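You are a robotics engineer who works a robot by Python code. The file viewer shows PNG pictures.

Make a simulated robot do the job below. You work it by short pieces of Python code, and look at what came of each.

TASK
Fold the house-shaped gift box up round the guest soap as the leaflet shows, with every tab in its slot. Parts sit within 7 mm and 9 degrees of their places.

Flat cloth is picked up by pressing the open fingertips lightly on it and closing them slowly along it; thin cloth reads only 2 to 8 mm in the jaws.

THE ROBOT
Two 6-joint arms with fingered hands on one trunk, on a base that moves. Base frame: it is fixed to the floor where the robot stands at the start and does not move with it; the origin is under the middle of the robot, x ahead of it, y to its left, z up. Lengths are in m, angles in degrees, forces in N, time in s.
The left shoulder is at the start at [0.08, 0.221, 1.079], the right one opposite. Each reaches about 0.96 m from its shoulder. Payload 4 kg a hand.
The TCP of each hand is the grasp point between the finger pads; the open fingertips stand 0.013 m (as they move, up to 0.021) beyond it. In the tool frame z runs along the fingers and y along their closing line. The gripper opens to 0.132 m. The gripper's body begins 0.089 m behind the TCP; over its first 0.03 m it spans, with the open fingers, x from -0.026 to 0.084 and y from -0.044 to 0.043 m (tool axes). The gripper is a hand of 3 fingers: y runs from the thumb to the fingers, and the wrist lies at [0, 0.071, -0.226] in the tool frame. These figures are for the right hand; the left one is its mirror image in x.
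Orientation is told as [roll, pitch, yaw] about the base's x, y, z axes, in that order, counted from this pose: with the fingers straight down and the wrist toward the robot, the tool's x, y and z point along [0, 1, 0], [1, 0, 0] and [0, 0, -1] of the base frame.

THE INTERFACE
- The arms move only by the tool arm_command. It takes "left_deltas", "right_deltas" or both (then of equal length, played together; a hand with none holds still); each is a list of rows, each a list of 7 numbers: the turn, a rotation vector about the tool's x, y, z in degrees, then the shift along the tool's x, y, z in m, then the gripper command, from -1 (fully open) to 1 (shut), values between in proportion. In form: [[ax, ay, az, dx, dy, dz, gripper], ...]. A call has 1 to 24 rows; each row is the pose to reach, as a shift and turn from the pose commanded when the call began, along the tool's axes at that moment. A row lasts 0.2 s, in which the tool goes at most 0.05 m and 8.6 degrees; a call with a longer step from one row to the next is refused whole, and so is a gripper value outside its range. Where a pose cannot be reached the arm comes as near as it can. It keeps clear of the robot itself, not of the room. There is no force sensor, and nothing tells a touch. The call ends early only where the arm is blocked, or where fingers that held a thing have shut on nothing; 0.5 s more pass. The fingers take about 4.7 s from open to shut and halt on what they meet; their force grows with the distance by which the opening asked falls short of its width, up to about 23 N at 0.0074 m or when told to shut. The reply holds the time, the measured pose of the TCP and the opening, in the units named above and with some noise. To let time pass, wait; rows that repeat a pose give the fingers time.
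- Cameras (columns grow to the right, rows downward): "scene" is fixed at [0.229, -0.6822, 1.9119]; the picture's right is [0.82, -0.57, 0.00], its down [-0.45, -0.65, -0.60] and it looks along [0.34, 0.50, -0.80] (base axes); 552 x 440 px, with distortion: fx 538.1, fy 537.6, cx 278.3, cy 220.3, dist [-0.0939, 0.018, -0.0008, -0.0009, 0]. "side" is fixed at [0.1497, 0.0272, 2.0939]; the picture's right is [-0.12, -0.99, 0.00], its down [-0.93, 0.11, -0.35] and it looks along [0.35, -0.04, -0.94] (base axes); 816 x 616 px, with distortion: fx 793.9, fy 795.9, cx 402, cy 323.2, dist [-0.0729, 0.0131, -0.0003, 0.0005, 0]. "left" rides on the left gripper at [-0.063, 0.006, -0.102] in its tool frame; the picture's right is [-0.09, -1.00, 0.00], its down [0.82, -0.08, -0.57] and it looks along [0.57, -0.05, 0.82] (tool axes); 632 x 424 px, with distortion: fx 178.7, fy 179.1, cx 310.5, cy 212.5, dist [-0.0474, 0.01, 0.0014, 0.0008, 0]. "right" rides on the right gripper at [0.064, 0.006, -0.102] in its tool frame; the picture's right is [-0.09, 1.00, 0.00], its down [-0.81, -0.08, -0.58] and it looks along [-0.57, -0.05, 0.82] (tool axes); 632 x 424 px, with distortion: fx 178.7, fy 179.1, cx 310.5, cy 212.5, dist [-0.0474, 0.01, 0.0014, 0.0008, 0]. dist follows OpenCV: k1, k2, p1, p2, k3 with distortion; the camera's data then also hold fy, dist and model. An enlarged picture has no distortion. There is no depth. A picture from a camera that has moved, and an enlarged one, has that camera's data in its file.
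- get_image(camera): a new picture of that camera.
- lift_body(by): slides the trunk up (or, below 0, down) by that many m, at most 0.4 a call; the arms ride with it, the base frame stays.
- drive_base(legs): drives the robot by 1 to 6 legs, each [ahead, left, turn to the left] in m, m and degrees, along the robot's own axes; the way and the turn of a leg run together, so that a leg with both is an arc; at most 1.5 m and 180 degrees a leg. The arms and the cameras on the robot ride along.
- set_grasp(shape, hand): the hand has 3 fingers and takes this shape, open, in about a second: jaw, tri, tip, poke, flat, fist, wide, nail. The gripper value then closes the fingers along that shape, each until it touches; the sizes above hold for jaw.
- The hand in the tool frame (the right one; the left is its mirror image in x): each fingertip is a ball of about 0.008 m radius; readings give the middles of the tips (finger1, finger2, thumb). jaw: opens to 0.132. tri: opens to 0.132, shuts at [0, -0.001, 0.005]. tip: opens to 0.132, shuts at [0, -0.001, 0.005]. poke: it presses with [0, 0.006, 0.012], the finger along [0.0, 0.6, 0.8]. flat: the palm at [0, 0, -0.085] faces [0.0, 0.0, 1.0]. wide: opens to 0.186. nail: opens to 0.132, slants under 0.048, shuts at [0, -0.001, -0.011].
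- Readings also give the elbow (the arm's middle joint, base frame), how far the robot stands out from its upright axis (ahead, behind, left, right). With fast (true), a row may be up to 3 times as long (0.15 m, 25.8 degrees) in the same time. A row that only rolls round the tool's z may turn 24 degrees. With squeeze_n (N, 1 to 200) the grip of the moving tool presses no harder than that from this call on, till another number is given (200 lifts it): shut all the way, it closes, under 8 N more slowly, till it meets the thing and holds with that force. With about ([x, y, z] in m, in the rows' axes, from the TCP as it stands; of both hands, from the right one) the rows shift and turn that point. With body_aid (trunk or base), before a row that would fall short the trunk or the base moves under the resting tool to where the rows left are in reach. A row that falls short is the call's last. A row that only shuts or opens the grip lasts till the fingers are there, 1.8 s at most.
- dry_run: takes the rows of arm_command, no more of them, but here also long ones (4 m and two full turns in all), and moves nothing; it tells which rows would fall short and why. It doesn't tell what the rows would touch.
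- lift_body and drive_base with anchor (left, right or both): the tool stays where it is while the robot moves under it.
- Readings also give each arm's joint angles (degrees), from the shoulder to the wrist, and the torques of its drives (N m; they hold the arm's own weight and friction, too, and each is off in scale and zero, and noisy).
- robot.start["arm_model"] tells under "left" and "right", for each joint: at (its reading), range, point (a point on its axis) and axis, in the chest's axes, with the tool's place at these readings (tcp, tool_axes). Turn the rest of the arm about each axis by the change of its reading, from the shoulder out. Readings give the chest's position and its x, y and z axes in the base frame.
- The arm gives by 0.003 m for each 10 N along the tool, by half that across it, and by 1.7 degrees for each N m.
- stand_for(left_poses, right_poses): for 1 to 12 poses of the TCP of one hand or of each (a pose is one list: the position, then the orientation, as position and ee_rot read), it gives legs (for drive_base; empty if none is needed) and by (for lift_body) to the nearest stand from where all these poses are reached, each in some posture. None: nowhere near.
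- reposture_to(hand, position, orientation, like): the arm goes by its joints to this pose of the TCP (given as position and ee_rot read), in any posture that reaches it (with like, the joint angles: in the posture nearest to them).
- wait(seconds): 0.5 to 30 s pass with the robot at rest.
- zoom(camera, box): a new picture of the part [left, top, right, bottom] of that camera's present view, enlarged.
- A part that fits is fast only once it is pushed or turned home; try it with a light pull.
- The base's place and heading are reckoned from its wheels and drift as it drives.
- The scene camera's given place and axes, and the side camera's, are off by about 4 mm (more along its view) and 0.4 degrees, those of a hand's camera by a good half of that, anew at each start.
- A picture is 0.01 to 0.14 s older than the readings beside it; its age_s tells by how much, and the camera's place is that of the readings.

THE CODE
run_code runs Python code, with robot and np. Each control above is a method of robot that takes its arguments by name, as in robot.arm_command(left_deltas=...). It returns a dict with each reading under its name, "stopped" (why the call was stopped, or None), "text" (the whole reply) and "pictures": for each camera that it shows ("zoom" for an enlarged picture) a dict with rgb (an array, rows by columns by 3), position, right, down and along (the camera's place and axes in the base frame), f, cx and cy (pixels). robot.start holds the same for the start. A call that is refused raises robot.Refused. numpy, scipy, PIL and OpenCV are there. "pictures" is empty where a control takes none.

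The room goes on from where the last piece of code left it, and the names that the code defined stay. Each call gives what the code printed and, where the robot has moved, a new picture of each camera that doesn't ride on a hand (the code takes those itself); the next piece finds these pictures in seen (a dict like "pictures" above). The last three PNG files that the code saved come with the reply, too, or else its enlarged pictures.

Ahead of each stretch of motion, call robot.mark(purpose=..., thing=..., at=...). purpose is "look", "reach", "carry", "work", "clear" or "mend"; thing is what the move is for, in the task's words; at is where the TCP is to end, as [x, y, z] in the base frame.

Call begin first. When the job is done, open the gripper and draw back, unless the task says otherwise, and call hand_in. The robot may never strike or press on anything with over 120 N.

Request:
begin()

```text
The code runs in /workdir/runs/start0.
time_s: 0.0
left_position: [0.6878, 0.4434, 0.5352]
left_ee_rot: [10.6, -26.7, -2.6]
left_gripper_width: 0.1321
left_shape: jaw
left_fingertips: [[-0.0117, 0.0744, 0.005], [0.0117, 0.0742, 0.0054], [-0.0004, -0.0748, 0.0039]]
left_joint angles: [17.8, 36.6, 0.0, 54.1, -12.5, -100.3, -15.6]
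left_joint torques: [1.58, 19.77, -0.07, 7.46, -0.21, -0.02, 0.17]
left_elbow: [0.3217, 0.2986, 0.799]
right_position: [0.2684, -0.2081, 1.1296]
right_ee_rot: [0.0, 0.1, 0.0]
right_gripper_width: 0.1319
right_shape: jaw
right_fingertips: [[0.0114, 0.0737, 0.0054], [-0.0118, 0.0735, 0.0044], [0.0008, -0.0746, 0.0041]]
right_joint angles: [-2.6, 77.1, 0.0, 129.4, -1.8, 113.6, 1.3]
right_joint torques: [0.38, 15.71, -0.78, -3.32, -0.19, -0.57, 0.19]
right_elbow: [0.4521, -0.2023, 1.0323]
trunk travel left (down, up): [-0.332, 0.508]
robot x, y, heading: [0.0004, -0.0014, -0.1]
stands out: [0.769, 0.29, 0.465, 0.295]
chest position: [0.0035, 0.0, 1.0799]
chest axes: [[1.0, 0.0, -0.0033], [0.0, 1.0, -0.0006], [0.0033, 0.0006, 1.0]]
at 0 s; pictures: scene, side
```

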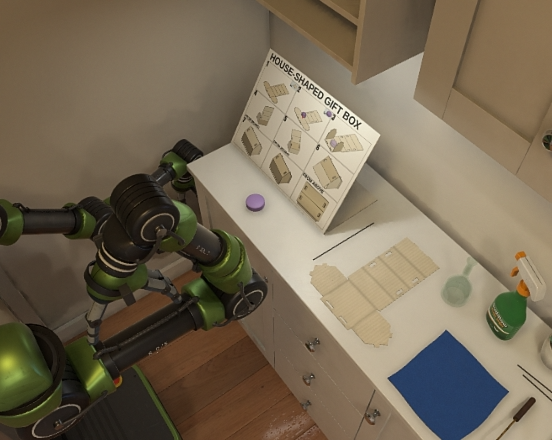

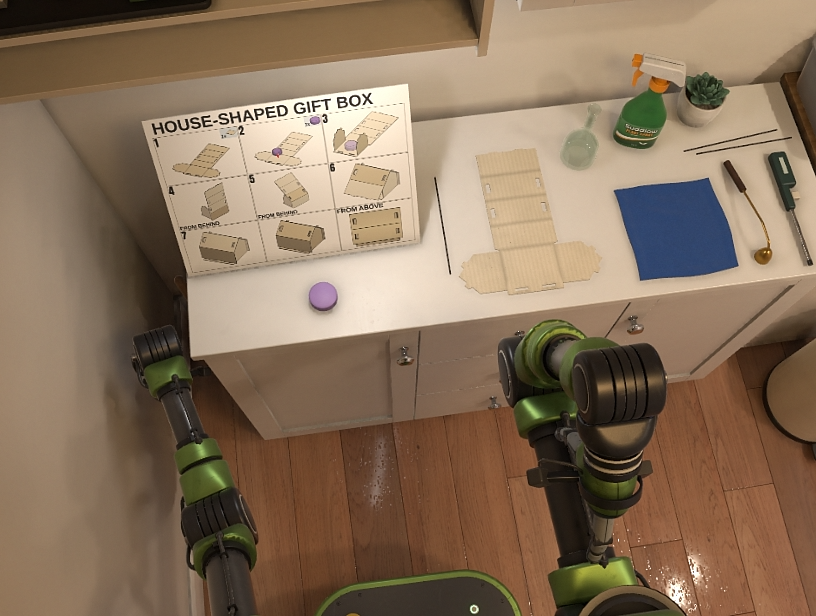

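```python
from PIL import Image
def sv(r,name,key='zoom'):
    p=r['pictures'][key]; Image.fromarray(p['rgb']).save(name); return p
r=robot.zoom(camera='side',box=[135,75,435,285]); p=sv(r,'a.png'); print(p['rgb'].shape); print(r['text'])
r=robot.zoom(camera='side',box=[430,135,630,305]); pz=sv(r,'b.png')
r=robot.zoom(camera='scene',box=[295,225,455,355]); ps=sv(r,'c.png')
print(robot.start.keys()); print(robot.start['arm_model'])
```

```text
(612, 816, 3)
2.68 times; it has an f, cx and cy of its own
dict_keys(['stopped', 'text', 'time_s', 'left_position', 'left_ee_rot', 'left_gripper_width', 'left_shape', 'left_fingertips', 'left_joint angles', 'left_joint torques', 'left_elbow', 'right_position', 'right_ee_rot', 'right_gripper_width', 'right_shape', 'right_fingertips', 'right_joint angles', 'right_joint torques', 'right_elbow', 'trunk travel left (down, up)', 'robot x, y, heading', 'stands out', 'chest position', 'chest axes', 'pictures', 'arm_model'])
{'left': {'at': [17.78, 36.55, 0.0, 54.05, -12.5, -100.34, -15.63], 'range': [[-107.0, 107.0], [-66.0, 124.0], [0.0, 0.0], [2.0, 147.0], [-164.0, 164.0], [-115.0, 115.0], [-172.0, 172.0]], 'point': [[0.0761, 0.2202, 0.1041], [0.0765, 0.2202, 0.0005], [0.1406, 0.2407, -0.0896], [0.3191, 0.2979, -0.2773], [0.4238, 0.3315, -0.3137], [0.6452, 0.4025, -0.3105], [0.6296, 0.4131, -0.3779]], 'axis': [[-0.0033, -0.0006, 1.0], [0.3054, -0.9522, 0.0005], [0.0, 0.0, 0.0], [0.3054, -0.9522, 0.0005], [-0.9521, -0.3054, -0.0139], [0.3011, -0.9288, -0.216], [0.2231, -0.1516, 0.9629]], 'slides': [False, False, False, False, False, False, False], 'tcp': [0.685, 0.4424, -0.5401], 'tool_axes': [[-0.0401, 0.9856, 0.1645], [0.8895, -0.0398, 0.4552], [0.4552, 0.1646, -0.8751]]}, 'right': {'at': [-2.63, 77.08, 0.0, 129.43, -1.84, 113.64, 1.27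], 'range': [[-107.0, 107.0], [-66.0, 124.0], [0.0, 0.0], [2.0, 147.0], [-164.0, 164.0], [-115.0, 115.0], [-172.0, 172.0]], 'point': [[0.0761, -0.2215, 0.1039], [0.0765, -0.2214, 0.0003], [0.1861, -0.2164, -0.0245], [0.4502, -0.2043, -0.0454], [0.435, -0.205, 0.0695], [0.3306, -0.2099, 0.2772], [0.2859, -0.2099, 0.2234]], 'axis': [[0.0033, 0.0006, -1.0], [0.0458, -0.9989, -0.0004], [0.0, 0.0, 0.0], [0.0458, -0.9989, -0.0004], [-0.4488, -0.021, 0.8934], [0.0171, -0.9997, -0.0149], [-0.6386, 0.0005, -0.7696]], 'slides': [False, False, False, False, False, False, False], 'tcp': [0.2611, -0.2097, 0.0512], 'tool_axes': [[0.0, 1.0, 0.0006], [1.0, 0.0, 0.0055], [0.0055, 0.0006, -1.0]]}}
at 0 s; pictures: a.png, b.png, c.png
```

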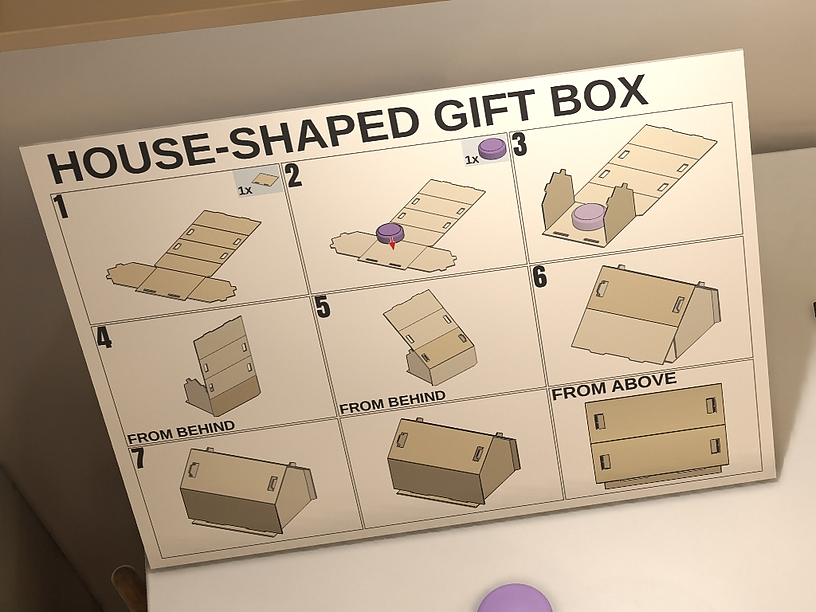

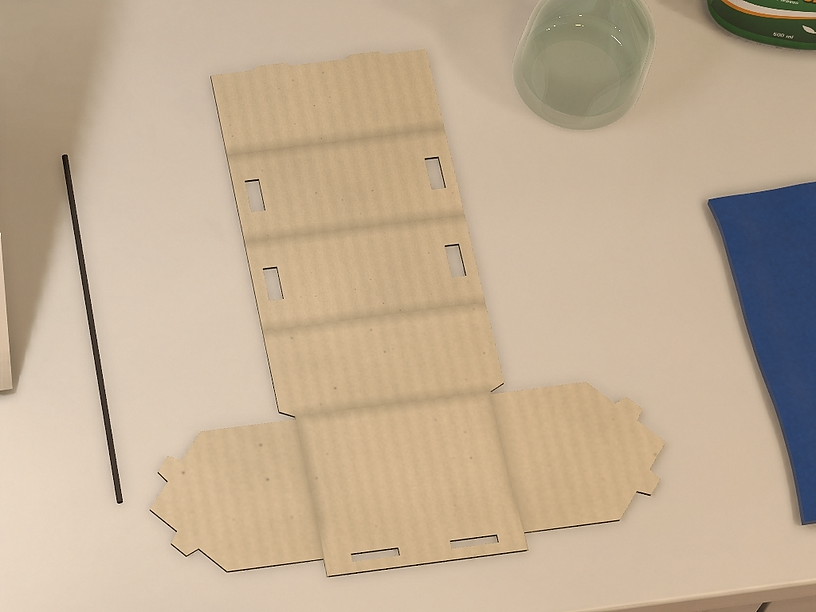

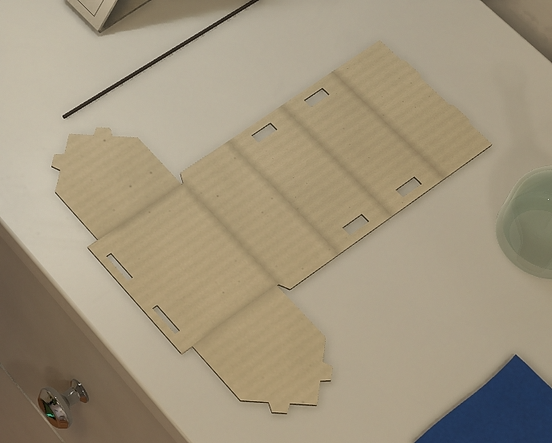

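```python
r=robot.zoom(camera='side',box=[235,105,415,185]); p=sv(r,'a.png')
r=robot.zoom(camera='side',box=[165,160,335,240]); p=sv(r,'b.png')
r=robot.zoom(camera='side',box=[300,150,430,250]); p=sv(r,'c.png')
```

```text
at 0 s; pictures: a.png, b.png, c.png
```

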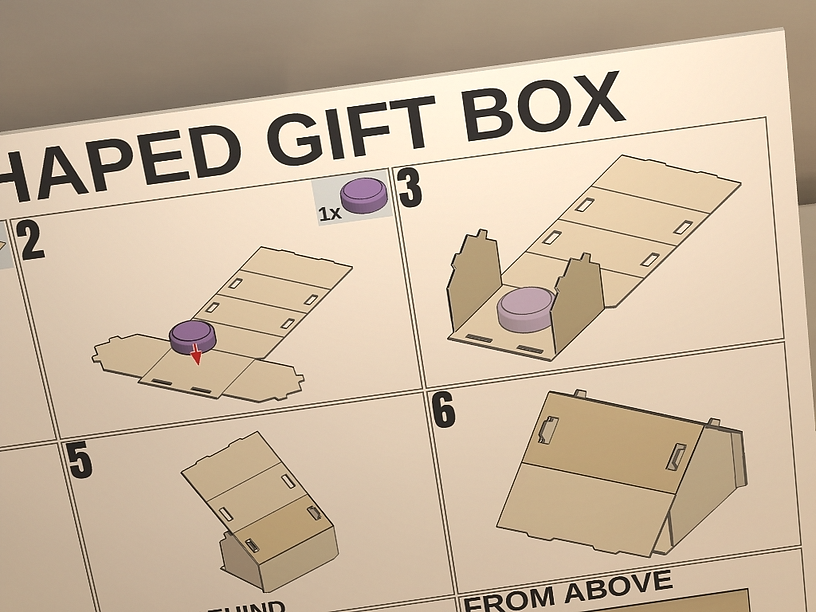

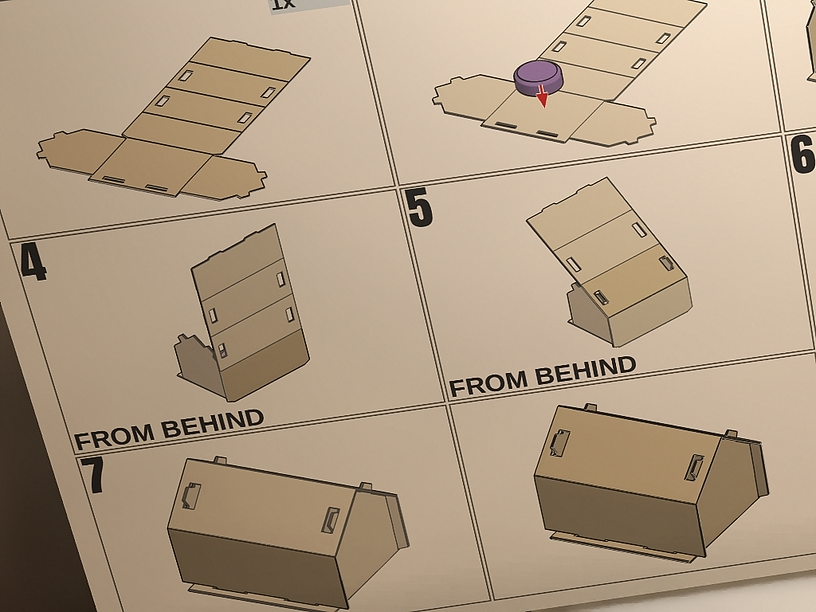

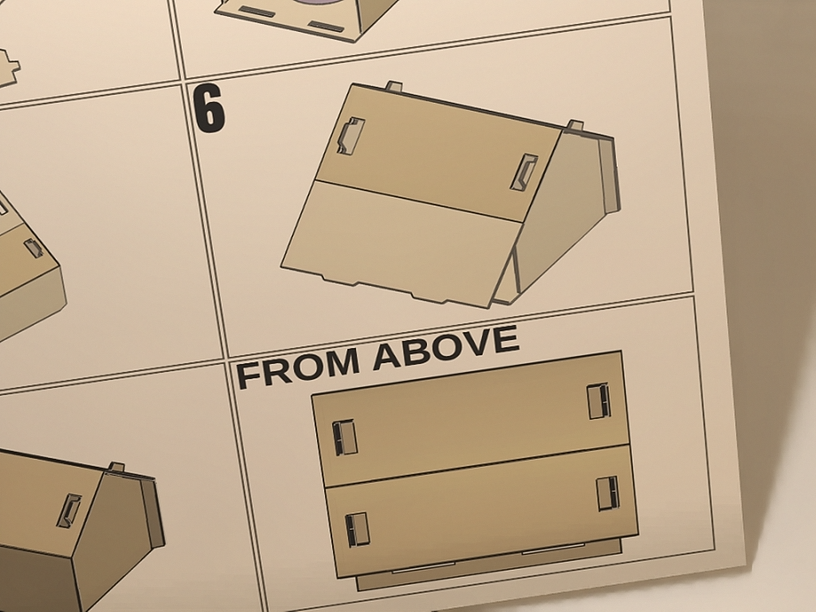

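```python
r=robot.zoom(camera='side',box=[178,200,338,280]); p=sv(r,'a.png')
r=robot.zoom(camera='scene',box=[220,40,400,240]); p=sv(r,'b.png')
r=robot.zoom(camera='side',box=[280,260,380,335]); p=sv(r,'c.png')
```

```text
at 0 s; pictures: a.png, b.png, c.png
```

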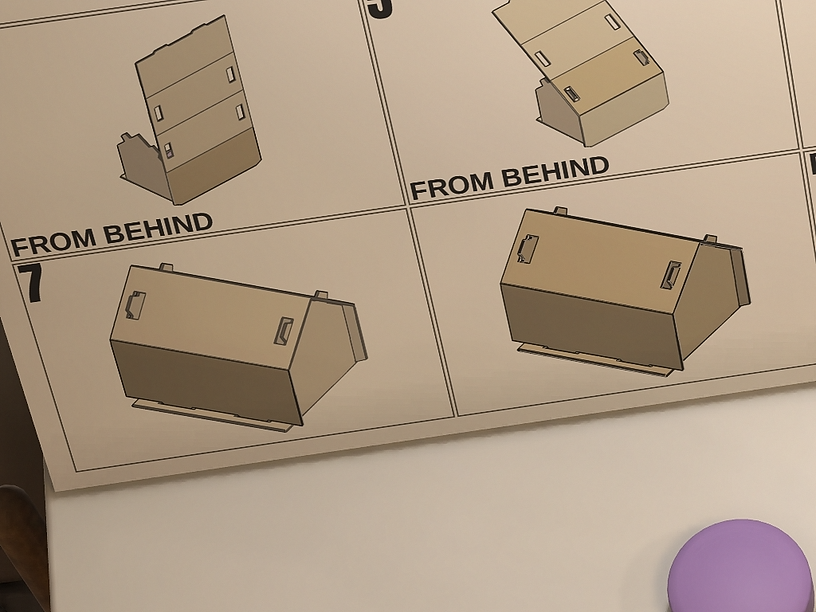

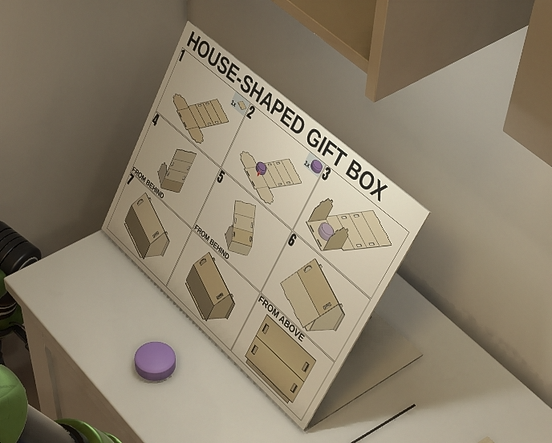

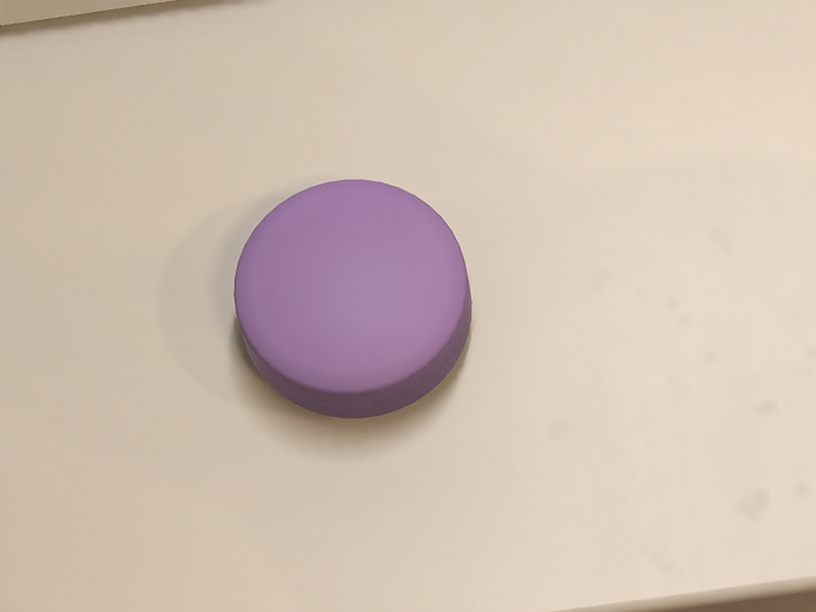

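```python
def ray(p,u,v):
    d=np.array(p['along'])+np.array(p['right'])*(u-p['cx'])/p['f']+np.array(p['down'])*(v-p['cy'])/p.get('fy',p['f'])
    return np.array(p['position']),d/np.linalg.norm(d)
def tri(*rs):
    A=np.zeros((3,3));b=np.zeros(3)
    for o,d in rs:
        M=np.eye(3)-np.outer(d,d);A+=M;b+=M@o
    x=np.linalg.solve(A,b)
    return x,[float(np.linalg.norm(np.cross(x-o,d))) for o,d in rs]
def onz(p,u,v,z):
    o,d=ray(p,u,v);return o+d*(z-o[2])/d[2]
def proj(p,X):
    X=np.atleast_2d(X)-np.array(p['position'])
    z=X@np.array(p['along'])
    return np.c_[X@np.array(p['right'])/z*p['f']+p['cx'],X@np.array(p['down'])/z*p.get('fy',p['f'])+p['cy']]
np.set_printoptions(precision=4,suppress=True)
print({k:v for k,v in pz.items() if k!='rgb'});print({k:v for k,v in ps.items() if k!='rgb'})
for a,b in [((210,75),(381,41)),((428,50),(492,146)),((328,576),(88,247)),((527,550),(182,352)),((150,510),(70,134)),((665,443),(317,405)),((119,502),(65,117))]:
    print(tri(ray(pz,*a),ray(ps,*b)))
r=robot.zoom(camera='side',box=[450,215,610,315]); pz1=sv(r,'a.png')
r=robot.zoom(camera='side',box=[450,140,590,245]); pz2=sv(r,'b.png')
r=robot.zoom(camera='scene',box=[300,255,405,355]); ps1=sv(r,'c.png')
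```

```text
{'position': array([0.1497, 0.0272, 2.0939]), 'right': array([-0.1212, -0.9926,  0.    ]), 'down': array([-0.9293,  0.1135, -0.3515]), 'along': array([ 0.349 , -0.0426, -0.9362]), 'f': 2835.5, 'cx': -53.2, 'cy': 676.8, 'age_s': 0.117}
{'position': array([ 0.229 , -0.6822,  1.9119]), 'right': array([ 0.8214, -0.5703,  0.    ]), 'down': array([-0.4546, -0.6548, -0.6038]), 'along': array([ 0.3444,  0.496 , -0.7971]), 'f': 1798.7, 'cx': -52.7, 'cy': -15.9, 'age_s': 0.103}
(array([ 0.962 , -0.2144,  0.7822]), [0.0017974114429879927, 0.0017974114429879348])
(array([ 0.9613, -0.3323,  0.7857]), [0.0015969667643876881, 0.0015969667643878798])
(array([ 0.6671, -0.2283,  0.7828]), [0.0015883160487677405, 0.0015883160487678192])
(array([ 0.6693, -0.3296,  0.7839]), [0.000860739017933538, 0.0008607390179338002])
(array([ 0.714 , -0.1453,  0.7821]), [0.0015110346892521142, 0.0015110346892523762])
(array([ 0.7192, -0.4109,  0.7835]), [0.0008743980786178216, 0.0008743980786181134])
(array([ 0.7207, -0.1305,  0.7808]), [0.0016458183047501312, 0.0016458183047504396])
at 0 s; pictures: a.png, b.png, c.png
```

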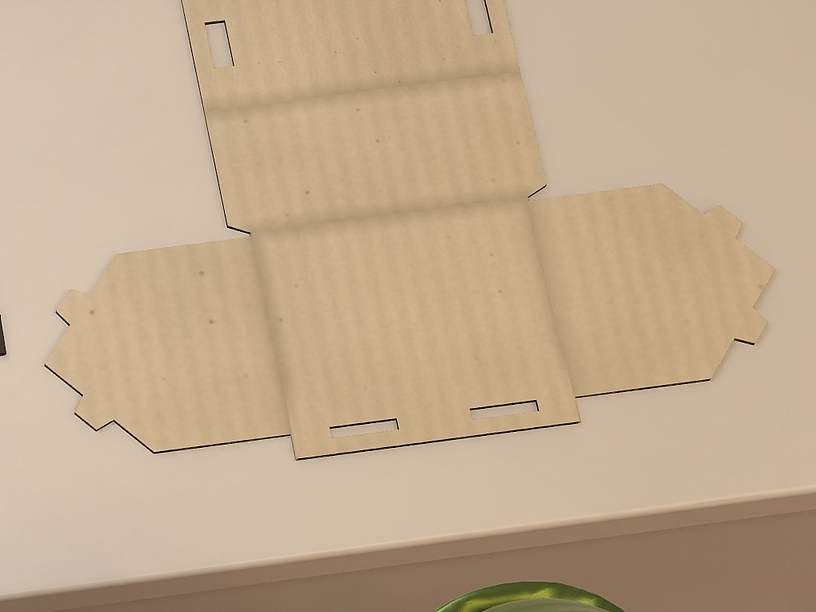

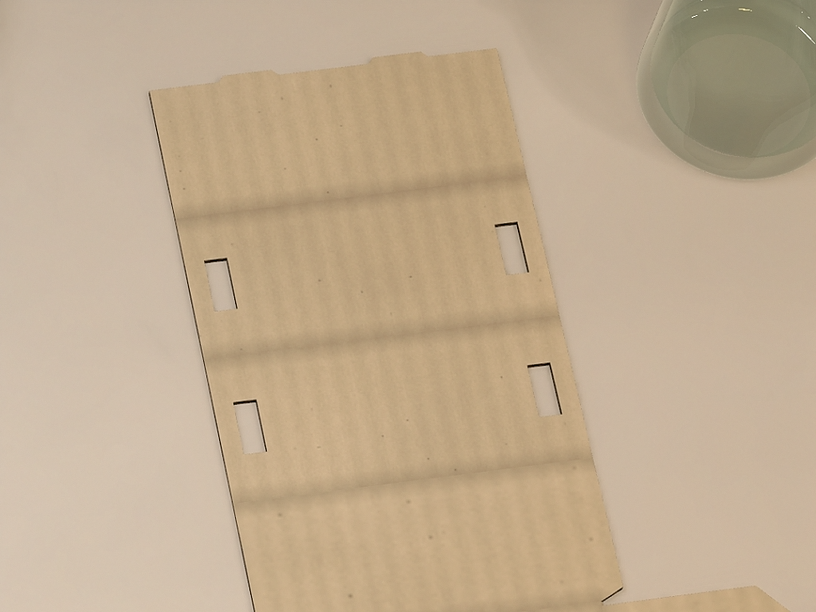

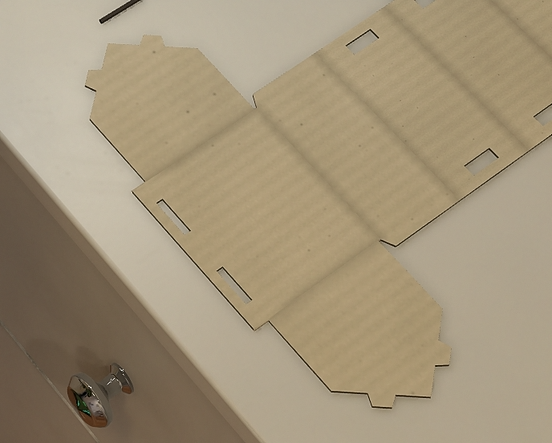

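```python
import cv2
def rect(p,z,x0,x1,y0,y1,res=0.0003,grid=0.01,name=None):
    xs=np.arange(x1,x0,-res); ys=np.arange(y1,y0,-res)
    Y,X=np.meshgrid(ys,xs)
    uv=proj(p,np.c_[X.ravel(),Y.ravel(),np.full(X.size,z)]).reshape(X.shape+(2,)).astype(np.float32)
    im=cv2.remap(np.ascontiguousarray(p['rgb']),uv[...,0],uv[...,1],cv2.INTER_CUBIC)
    if grid:
        ov=im.copy()
        for x in np.arange(np.ceil(x0/grid)*grid,x1,grid):
            r=int(round((x1-x)/res)); cv2.line(ov,(0,r),(im.shape[1],r),(0,0,255),1); cv2.putText(im,'%.2f'%x,(0,r-1),0,0.35,(0,0,0))
        for y in np.arange(np.ceil(y0/grid)*grid,y1,grid):
            c=int(round((y1-y)/res)); cv2.line(ov,(c,0),(c,im.shape[0]),(0,0,255),1); cv2.putText(im,'%d'%round(y*100),(c+1,10),0,0.35,(0,0,0))
        im=cv2.addWeighted(im,0.8,ov,0.2,0)
    if name: Image.fromarray(im).save(name)
    return im
Z=0.783
rect(pz1,Z,0.62,0.83,-0.43,-0.12,name='a.png');rect(pz2,Z,0.76,0.99,-0.42,-0.17,name='b.png')
pts=dict(FL=(296,459),FR=(580,422),gL0=(291,434),gR0=(576,396),gLe=(154,452),gRe=(709,379),gLa=(44,365),gRa=(775,268),gLe2=(116,254),gRe2=(662,183),bL=(250,233),bR=(528,197),bL2=(227,226),bR2=(546,185),
tL1=(113,420),tL2=(96,430),tL3=(75,413),tL4=(83,395),tL5=(70,325),tL6=(56,311),tL7=(70,289),tL8=(91,292),
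tR1=(735,339),tR2=(754,344),tR3=(768,321),tR4=(753,306),tR5=(737,237),tR6=(743,221),tR7=(722,205),tR8=(703,212),
s1=(330,427),s2=(397,419),s3=(399,430),s4=(332,439),s5=(470,409),s6=(537,401),s7=(539,411),s8=(472,420),e1=(100,582),e2=(800,490))
for k,v in pts.items(): print(k,onz(pz1,*v,Z))
pts=dict(EL=(149,91),ER=(498,48),t1=(215,83),t2=(224,75),t3=(271,70),t4=(281,75),t5=(367,64),t6=(373,57),t7=(421,51),t8=(430,56),c3L=(177,219),c3R=(526,176),c2L=(206,361),c2R=(560,318),c1L=(235,504),c1R=(592,459),h1=(204,260),h2=(227,258),h3=(238,309),h4=(215,312),h5=(495,224),h6=(517,222),h7=(529,272),h8=(506,275),k1=(233,402),k2=(257,400),k3=(267,451),k4=(245,454),k5=(527,365),k6=(550,363),k7=(562,414),k8=(539,417))
for k,v in pts.items(): print(k,onz(pz2,*v,Z))
```

```text
FL [ 0.6687 -0.228   0.783 ]
FR [ 0.6705 -0.3303  0.783 ]
gL0 [ 0.6783 -0.2278  0.783 ]
gR0 [ 0.6805 -0.3308  0.783 ]
gLe [ 0.6774 -0.1786  0.783 ]
gRe [ 0.6813 -0.379   0.783 ]
gLa [ 0.7153 -0.1449  0.783 ]
gRa [ 0.7212 -0.4115  0.783 ]
gLe2 [ 0.7554 -0.177   0.783 ]
gRe2 [ 0.7595 -0.3779  0.783 ]
bL [ 0.7578 -0.2263  0.783 ]
bR [ 0.7599 -0.3286  0.783 ]
bL2 [ 0.7616 -0.2185  0.783 ]
bR2 [ 0.7638 -0.336   0.783 ]
tL1 [ 0.6913 -0.1661  0.783 ]
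tL2 [ 0.6882 -0.1595  0.783 ]
tL3 [ 0.6956 -0.1531  0.783 ]
tL4 [ 0.7021 -0.157   0.783 ]
tL5 [ 0.7297 -0.1564  0.783 ]
tL6 [ 0.7357 -0.1523  0.783 ]
tL7 [ 0.7437 -0.1585  0.783 ]
tL8 [ 0.7416 -0.1658  0.783 ]
tR1 [ 0.6955 -0.3914  0.783 ]
tR2 [ 0.6927 -0.3978  0.783 ]
tR3 [ 0.701  -0.4046  0.783 ]
tR4 [ 0.7074 -0.4005  0.783 ]
tR5 [ 0.735  -0.4004  0.783 ]
tR6 [ 0.741  -0.4039  0.783 ]
tR7 [ 0.7482 -0.3977  0.783 ]
tR8 [ 0.7463 -0.3903  0.783 ]
s1 [ 0.6793 -0.242   0.783 ]
s2 [ 0.6795 -0.2661  0.783 ]
s3 [ 0.6752 -0.266   0.783 ]
s4 [ 0.6747 -0.2419  0.783 ]
s5 [ 0.6801 -0.2925  0.783 ]
s6 [ 0.6803 -0.3167  0.783 ]
s7 [ 0.6764 -0.3166  0.783 ]
s8 [ 0.6759 -0.2924  0.783 ]
e1 [ 0.6311 -0.1522  0.783 ]
e2 [ 0.6355 -0.4021  0.783 ]
EL [ 0.9632 -0.2147  0.783 ]
ER [ 0.9655 -0.3327  0.783 ]
t1 [ 0.9636 -0.2369  0.783 ]
t2 [ 0.9663 -0.2404  0.783 ]
t3 [ 0.9663 -0.2562  0.783 ]
t4 [ 0.964  -0.2592  0.783 ]
t5 [ 0.9647 -0.2883  0.783 ]
t6 [ 0.9672 -0.2908  0.783 ]
t7 [ 0.9675 -0.3071  0.783 ]
t8 [ 0.9652 -0.3097  0.783 ]
c3L [ 0.9139 -0.2163  0.783 ]
c3R [ 0.916 -0.333  0.783]
c2L [ 0.8605 -0.2174  0.783 ]
c2R [ 0.8622 -0.3343  0.783 ]
c1L [ 0.8081 -0.2184  0.783 ]
c1R [ 0.8102 -0.335   0.783 ]
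h1 [ 0.8976 -0.2227  0.783 ]
h2 [ 0.8974 -0.2303  0.783 ]
h3 [ 0.8782 -0.2308  0.783 ]
h4 [ 0.878  -0.2232  0.783 ]
h5 [ 0.8994 -0.3196  0.783 ]
h6 [ 0.8992 -0.3269  0.783 ]
h7 [ 0.8803 -0.3274  0.783 ]
h8 [ 0.8801 -0.3198  0.783 ]
k1 [ 0.8446 -0.2237  0.783 ]
k2 [ 0.8444 -0.2315  0.783 ]
k3 [ 0.8257 -0.2317  0.783 ]
k4 [ 0.8255 -0.2245  0.783 ]
k5 [ 0.8464 -0.3205  0.783 ]
k6 [ 0.8463 -0.328   0.783 ]
k7 [ 0.8274 -0.3284  0.783 ]
k8 [ 0.8272 -0.3209  0.783 ]
at 0 s; pictures: a.png, b.png
```

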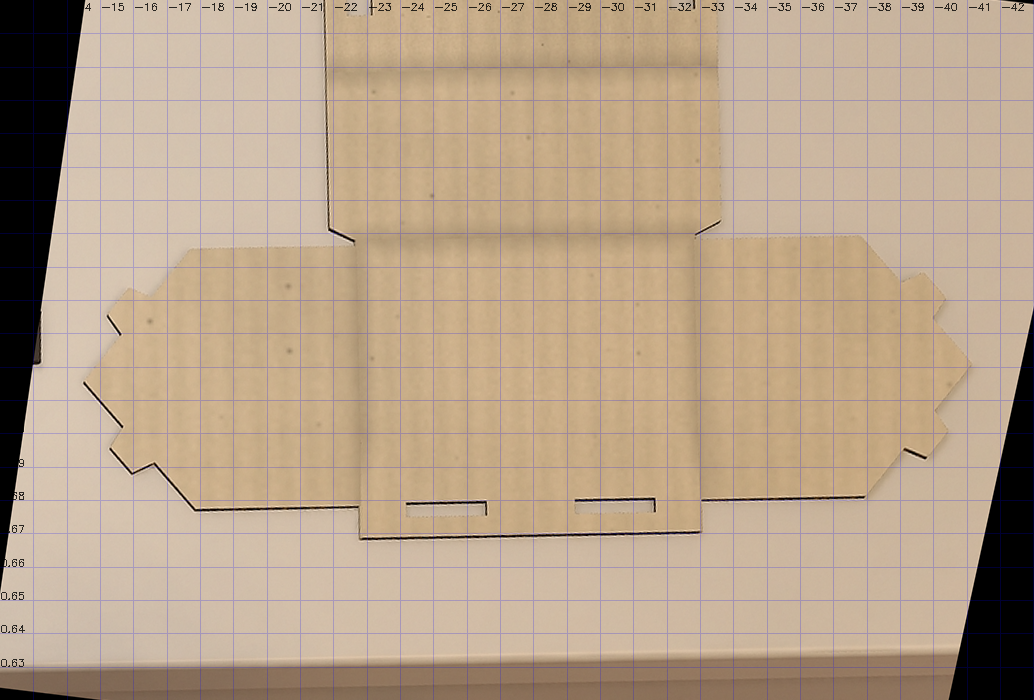

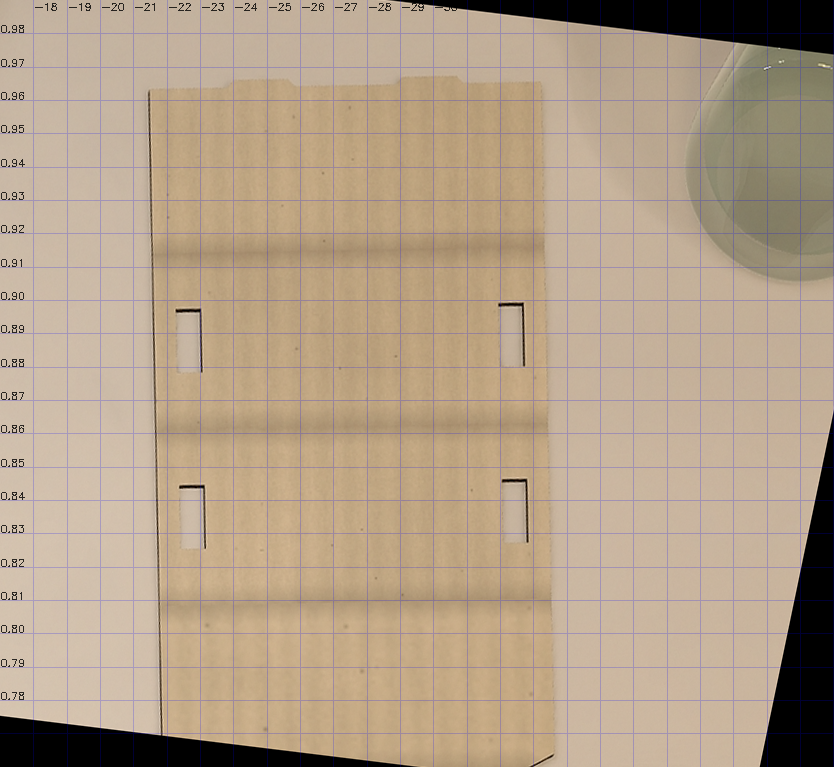

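```python
r=robot.get_image(camera='right'); sv(r,'a.png','right')
r=robot.get_image(camera='left'); sv(r,'b.png','left')
r=robot.zoom(camera='scene',box=[70,250,200,360]); sv(r,'c.png')
```

```text
at 0 s; pictures: a.png, b.png, c.png
```

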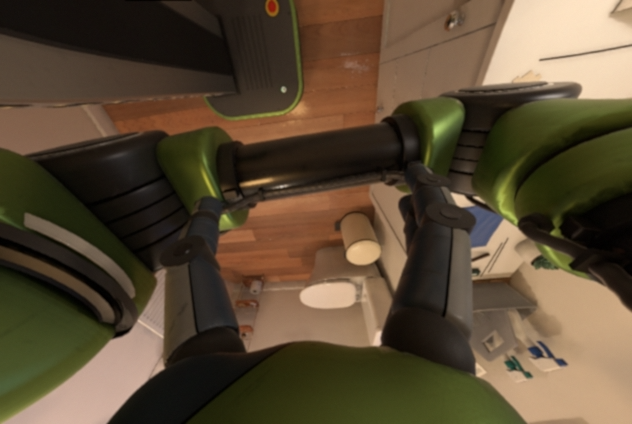

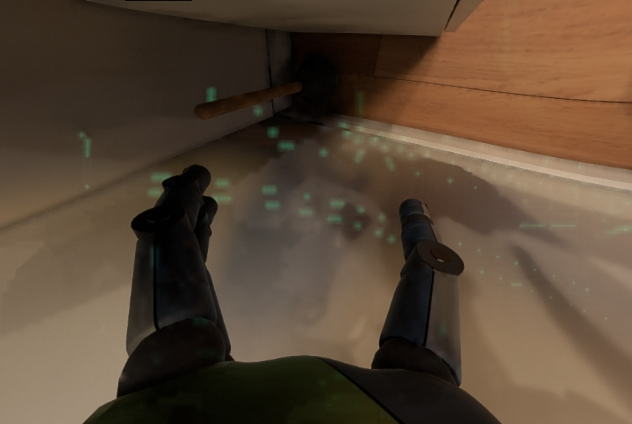

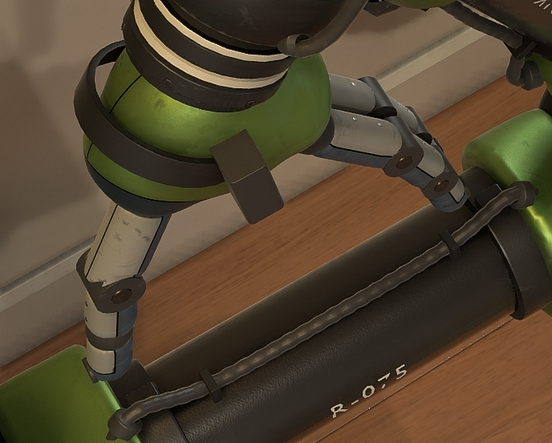

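```python
r=robot.zoom(camera='side',box=[450,245,520,300]); qa=sv(r,'a.png'); print(r['text'])
r=robot.zoom(camera='side',box=[545,235,615,290]); qb=sv(r,'b.png')
r=robot.zoom(camera='scene',box=[345,305,405,355]); qc=sv(r,'c.png')
```

```text
11.13 times; it has an f, cx and cy of its own
at 0 s; pictures: a.png, b.png, c.png
```

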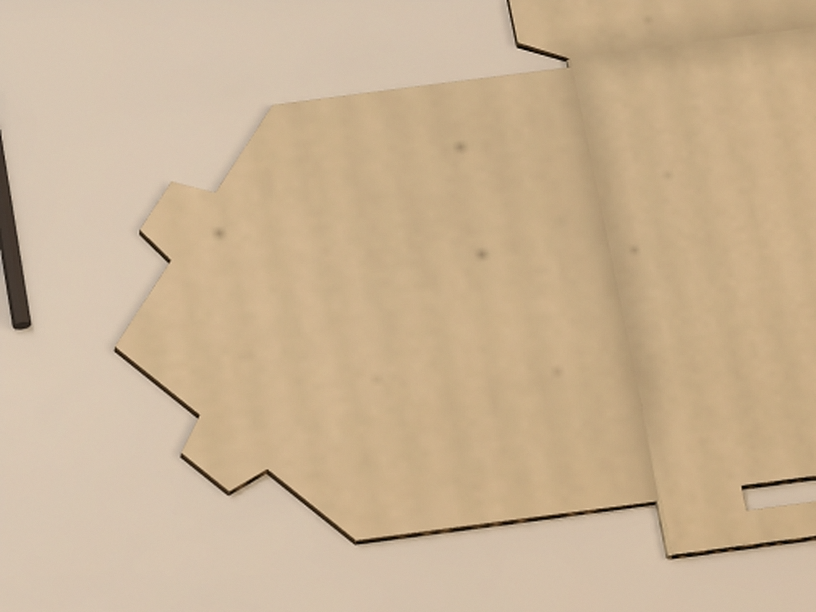

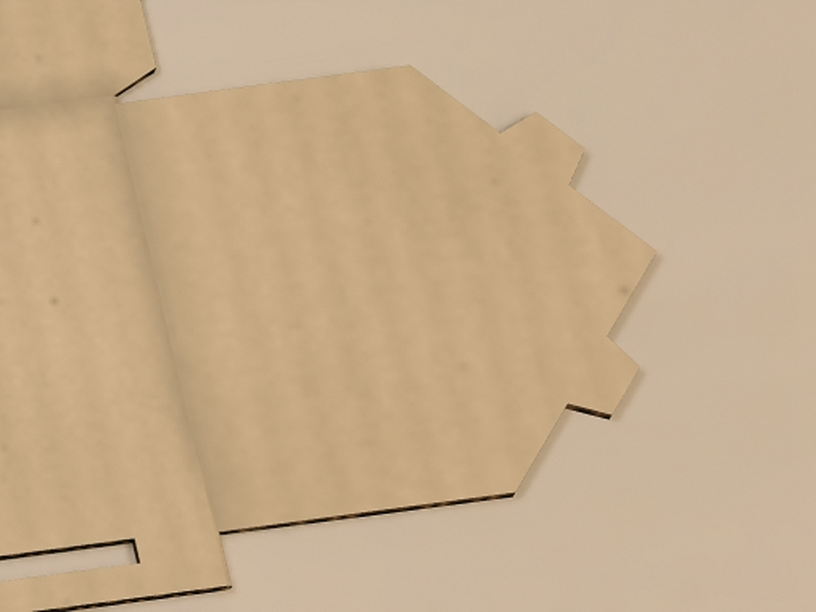

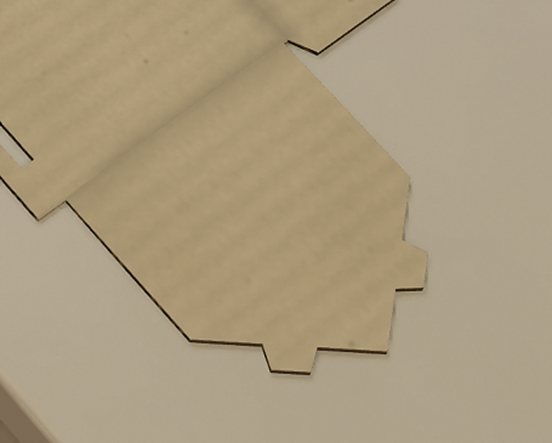

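```python
r=robot.zoom(camera='scene',box=[75,315,120,351]); sv(r,'a.png')
r=robot.zoom(camera='scene',box=[155,275,200,311]); sv(r,'b.png')
r=robot.zoom(camera='side',box=[100,240,300,450]); qd=sv(r,'c.png')
```

```text
at 0 s; pictures: a.png, b.png, c.png
```

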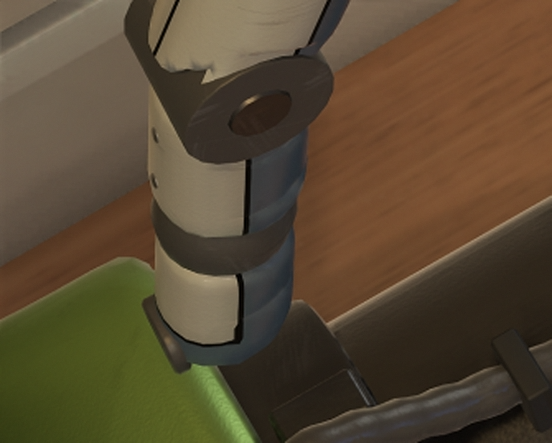

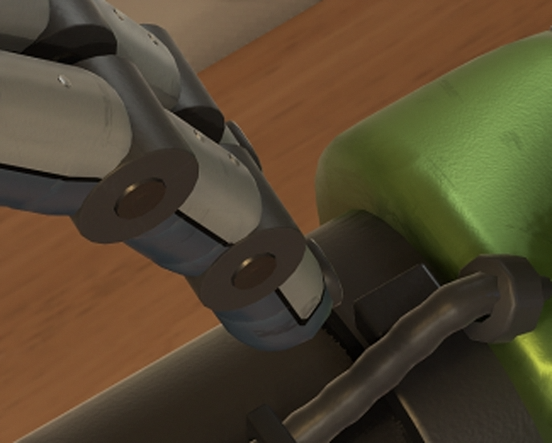

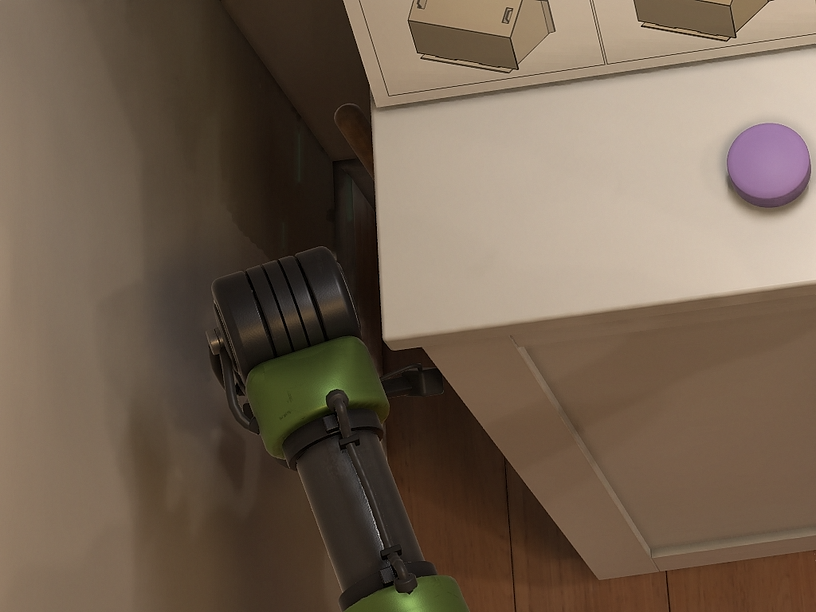

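```python
r=robot.zoom(camera='side',box=[0,0,816,616]); S=sv(r,'a.png')
r=robot.zoom(camera='scene',box=[0,0,552,440]); C=r['pictures']['zoom']; Image.fromarray(C['rgb']).resize((1104,2*C['rgb'].shape[0]),Image.LANCZOS).save('b.png')
def soapmask(p):
    im=p['rgb'].astype(int); return ((im[...,2]-im[...,1])>12)&((im[...,0]-im[...,1])>10)
so1=robot.zoom(camera='side',box=[280,260,380,335])['pictures']['zoom']
so2=sv(robot.zoom(camera='scene',box=[225,178,285,226]),'c.png')
from scipy.optimize import least_squares
def fitcyl(ps_,x0,fixz=None):
    cons=[]
    for p in ps_:
        m=soapmask(p).astype(np.uint8); m=cv2.morphologyEx(m,cv2.MORPH_OPEN,np.ones((3,3),np.uint8))
        c=max(cv2.findContours(m,cv2.RETR_EXTERNAL,cv2.CHAIN_APPROX_NONE)[0],key=cv2.contourArea)[:,0].astype(float); cons.append(c)
    A=np.linspace(0,2*np.pi,48,endpoint=False); D=np.c_[np.cos(A),np.sin(A)]
    t=np.linspace(0,2*np.pi,180)
    def f(x):
        cx,cy,z0,h,R=x; b=0.002
        P=np.vstack([np.c_[cx+rr*np.cos(t),cy+rr*np.sin(t),np.full(len(t),zz)] for rr,zz in [(R-b,z0),(R,z0+b),(R,z0+h-b),(R-b,z0+h)]])
        return np.concatenate([(proj(p,P)@D.T).max(0)-(c@D.T).max(0) for p,c in zip(ps_,cons)]+([[1e5*(z0-fixz)]] if fixz else []))
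    s=least_squares(f,x0,x_scale=0.001); return s.x,np.std(s.fun)
print(fitcyl([so1,so2],[0.72,0.1,0.78,0.02,0.025]));print(fitcyl([so1],[0.72,0.1,0.78,0.02,0.025],0.7815));print(fitcyl([so2],[0.72,0.1,0.78,0.02,0.025],0.7815))
```

```text
(array([0.701 , 0.1004, 0.7819, 0.0187, 0.0245]), np.float64(8.473408213275553))
(array([0.704 , 0.1006, 0.7815, 0.0163, 0.0249]), np.float64(3.106463027349364))
(array([0.6969, 0.0994, 0.7815, 0.0195, 0.0242]), np.float64(1.879971056391505))
at 0 s; pictures: a.png, b.png, c.png
```

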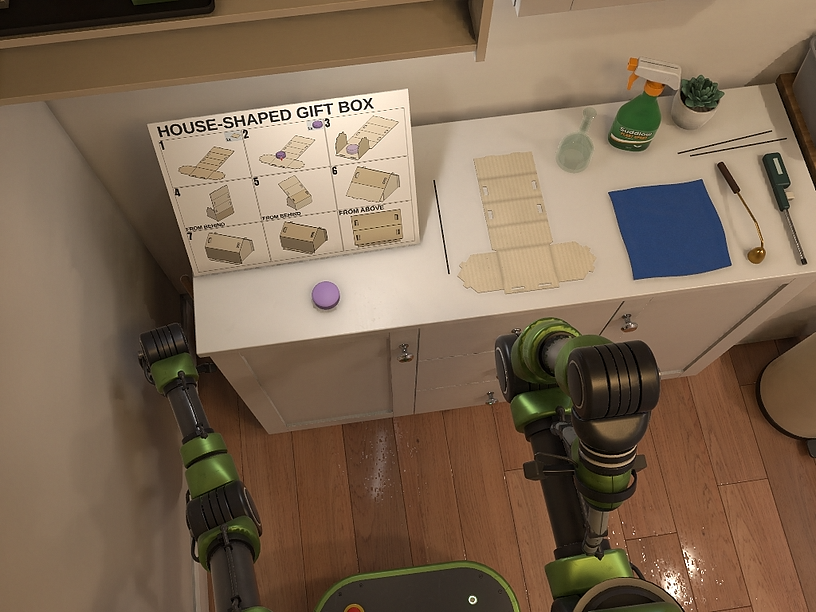

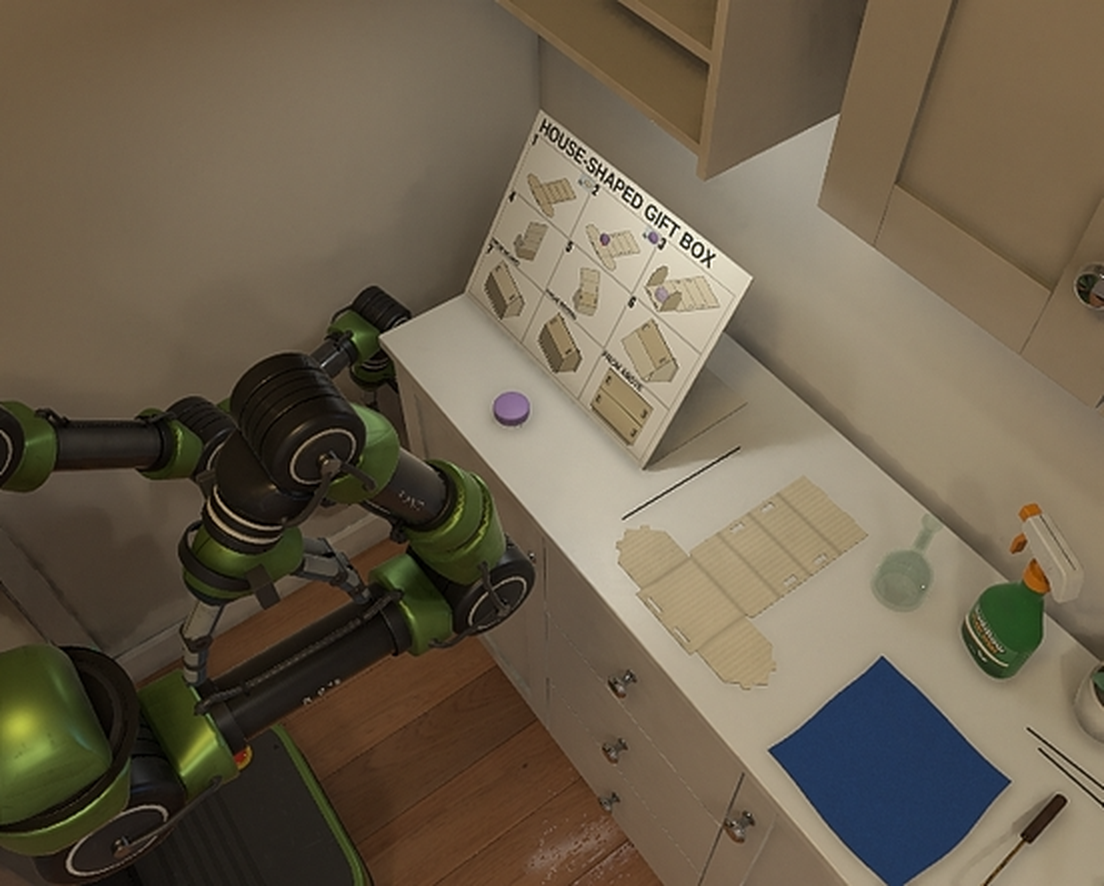

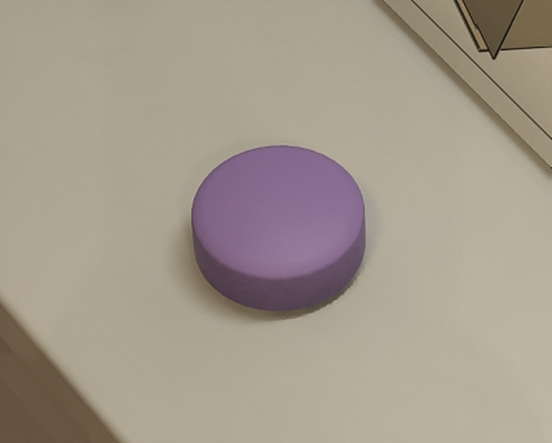

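```python
def T(a,b): return tri(ray(S,*a),ray(C,b[0]/2,b[1]/2))
for n,a,b in [('corner',(196,354),(379,337)),('leafBR',(421,241),(643,467)),('leafTR',(408,90),(752,277)),('leafTL',(148,122),(540,111)),('shelfFR',(486,61),(706,179)),('vasetop',(590,113),(932,523)),('stick far',(434,181),(739,449)),('clothFL',(634,280),(769,750)),('clothBL',(609,191),(883,657)),('knob',(629,324),(737,826))]:
    print(n,T(a,b))
print('cab',T((519,16),(819,204)))
print('back edge',onz(S,560,111,0.7815),onz(S,420,126,0.7815))
print('wall/floor',onz(S,209,570,0),onz(S,215,610,0),'cab foot',onz(S,268,433,0),onz(S,690,377,0))
print('base',onz(S,420,564,0.3),onz(S,420,564,0.2))
r=robot.zoom(camera='side',box=[325,115,385,165]); l3=sv(r,'a.png')
r=robot.zoom(camera='side',box=[250,132,305,175]); l2=sv(r,'b.png')
r=robot.zoom(camera='side',box=[342,200,410,252]); l9=sv(r,'c.png')
```

```text
corner (array([0.6221, 0.3456, 0.7688]), [0.003403941051522169, 0.0034039410515221543])
leafBR (array([ 0.787 , -0.0866,  0.7947]), [0.0023096563168956362, 0.002309656316895553])
leafTR (array([ 0.934 , -0.0783,  1.054 ]), [0.0016233544524403142, 0.0016233544524404736])
leafTL (array([0.9203, 0.3433, 1.0501]), [0.006329649568073293, 0.006329649568072994])
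shelfFR (array([ 0.7613, -0.1512,  1.3239]), [0.0012164525481996758, 0.0012164525481996576])
vasetop (array([ 0.9345, -0.4081,  0.936 ]), [0.001527991348525418, 0.0015279913485255986])
stick far (array([ 0.9205, -0.1301,  0.7807]), [0.0022758236001973534, 0.0022758236001971742])
clothFL (array([ 0.6669, -0.4708,  0.7834]), [0.00010530777044724309, 0.00010530777044712191])
clothBL (array([ 0.8541, -0.4637,  0.7867]), [0.001956479991794916, 0.00195647999179501])
knob (array([ 0.6281, -0.4925,  0.642 ]), [0.0010925425741110187, 0.0010925425741114944])
cab (array([ 0.8487, -0.2116,  1.2961]), [0.0016436485323117307, 0.0016436485323115908])
back edge [ 1.0535 -0.407   0.7815] [ 1.0523 -0.1194  0.7815]
wall/floor [0.3055 0.5136 0.    ] [0.206  0.5016 0.    ] cab foot [0.6474 0.3397 0.    ] [ 0.6632 -0.8581  0.    ]
base [ 0.2389 -0.0239  0.3   ] [ 0.2438 -0.0267  0.2   ]
at 0 s; pictures: a.png, b.png, c.png
```

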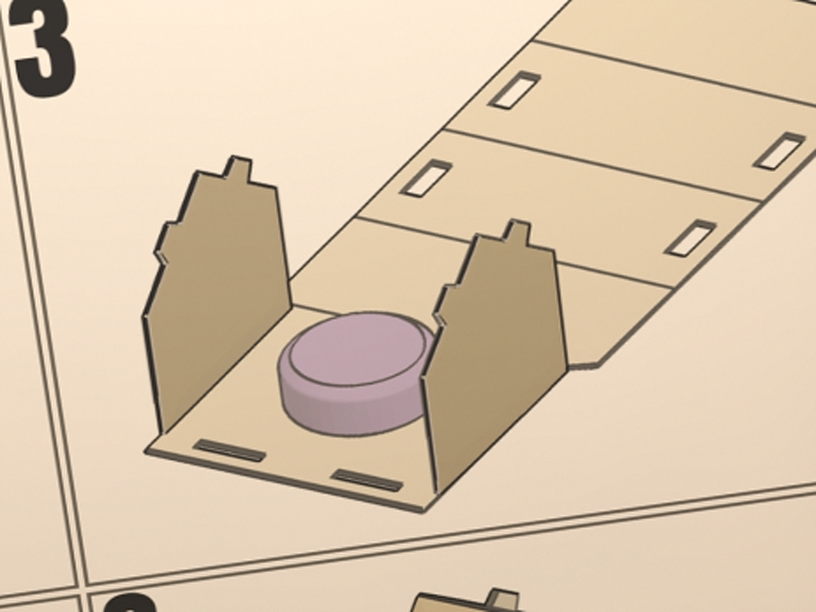

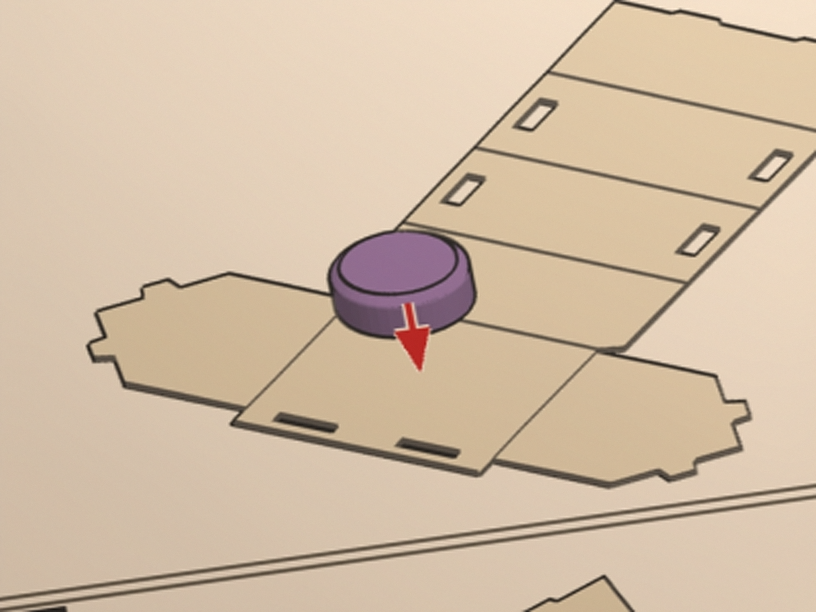

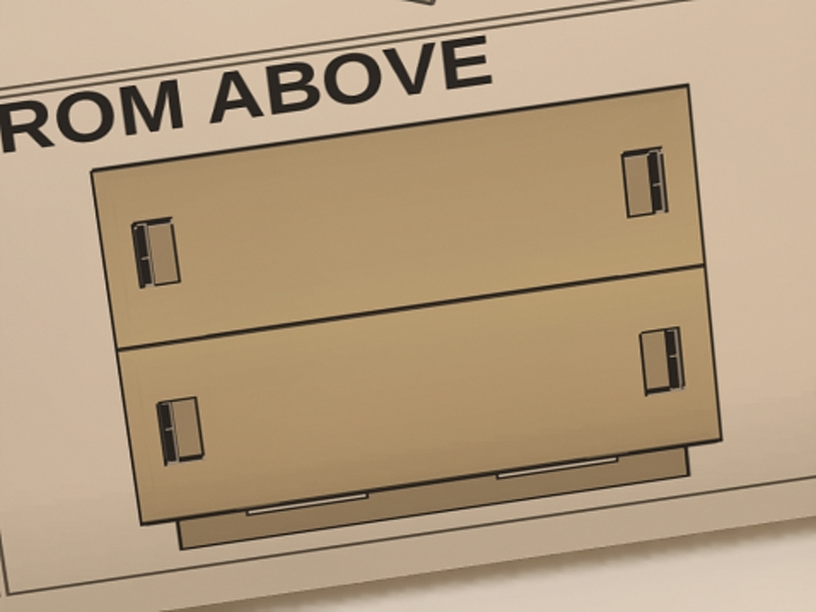

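```python
H,_=cv2.findHomography(np.array([(146,450),(423,508),(292,304),(569,369),(356,216),(674,288),(443,129),(763,201)],float),np.array([(-.049,.051),(-.049,-.051),(.0403,.051),(.0403,-.051),(.0905,.0585),(.0905,-.0585),(.143,.0585),(.143,-.0585)]))
q=cv2.perspectiveTransform(np.array([[(283,408),(295,424),(320,433),(352,436),(390,431),(424,415)]],float),H)[0]
s=least_squares(lambda x:np.hypot(*(q-x[:2]).T)-x[2],[0,0,.024]);print(s.x)
r=robot.zoom(camera='left',box=[380,185,455,235]); n1=sv(r,'a.png')
r=robot.zoom(camera='left',box=[150,155,255,225]); n2=sv(r,'b.png')
r=robot.zoom(camera='right',box=[170,185,245,235]); n3=sv(r,'c.png')
for n in 'abc':
    im=np.asarray(Image.open(n+'.png')).astype(float)/255; Image.fromarray((255*im**0.5).astype(np.uint8)).save(n+'.png')
```

```text
[0.0045 0.0032 0.026 ]
at 0 s; pictures: a.png, b.png, c.png
```

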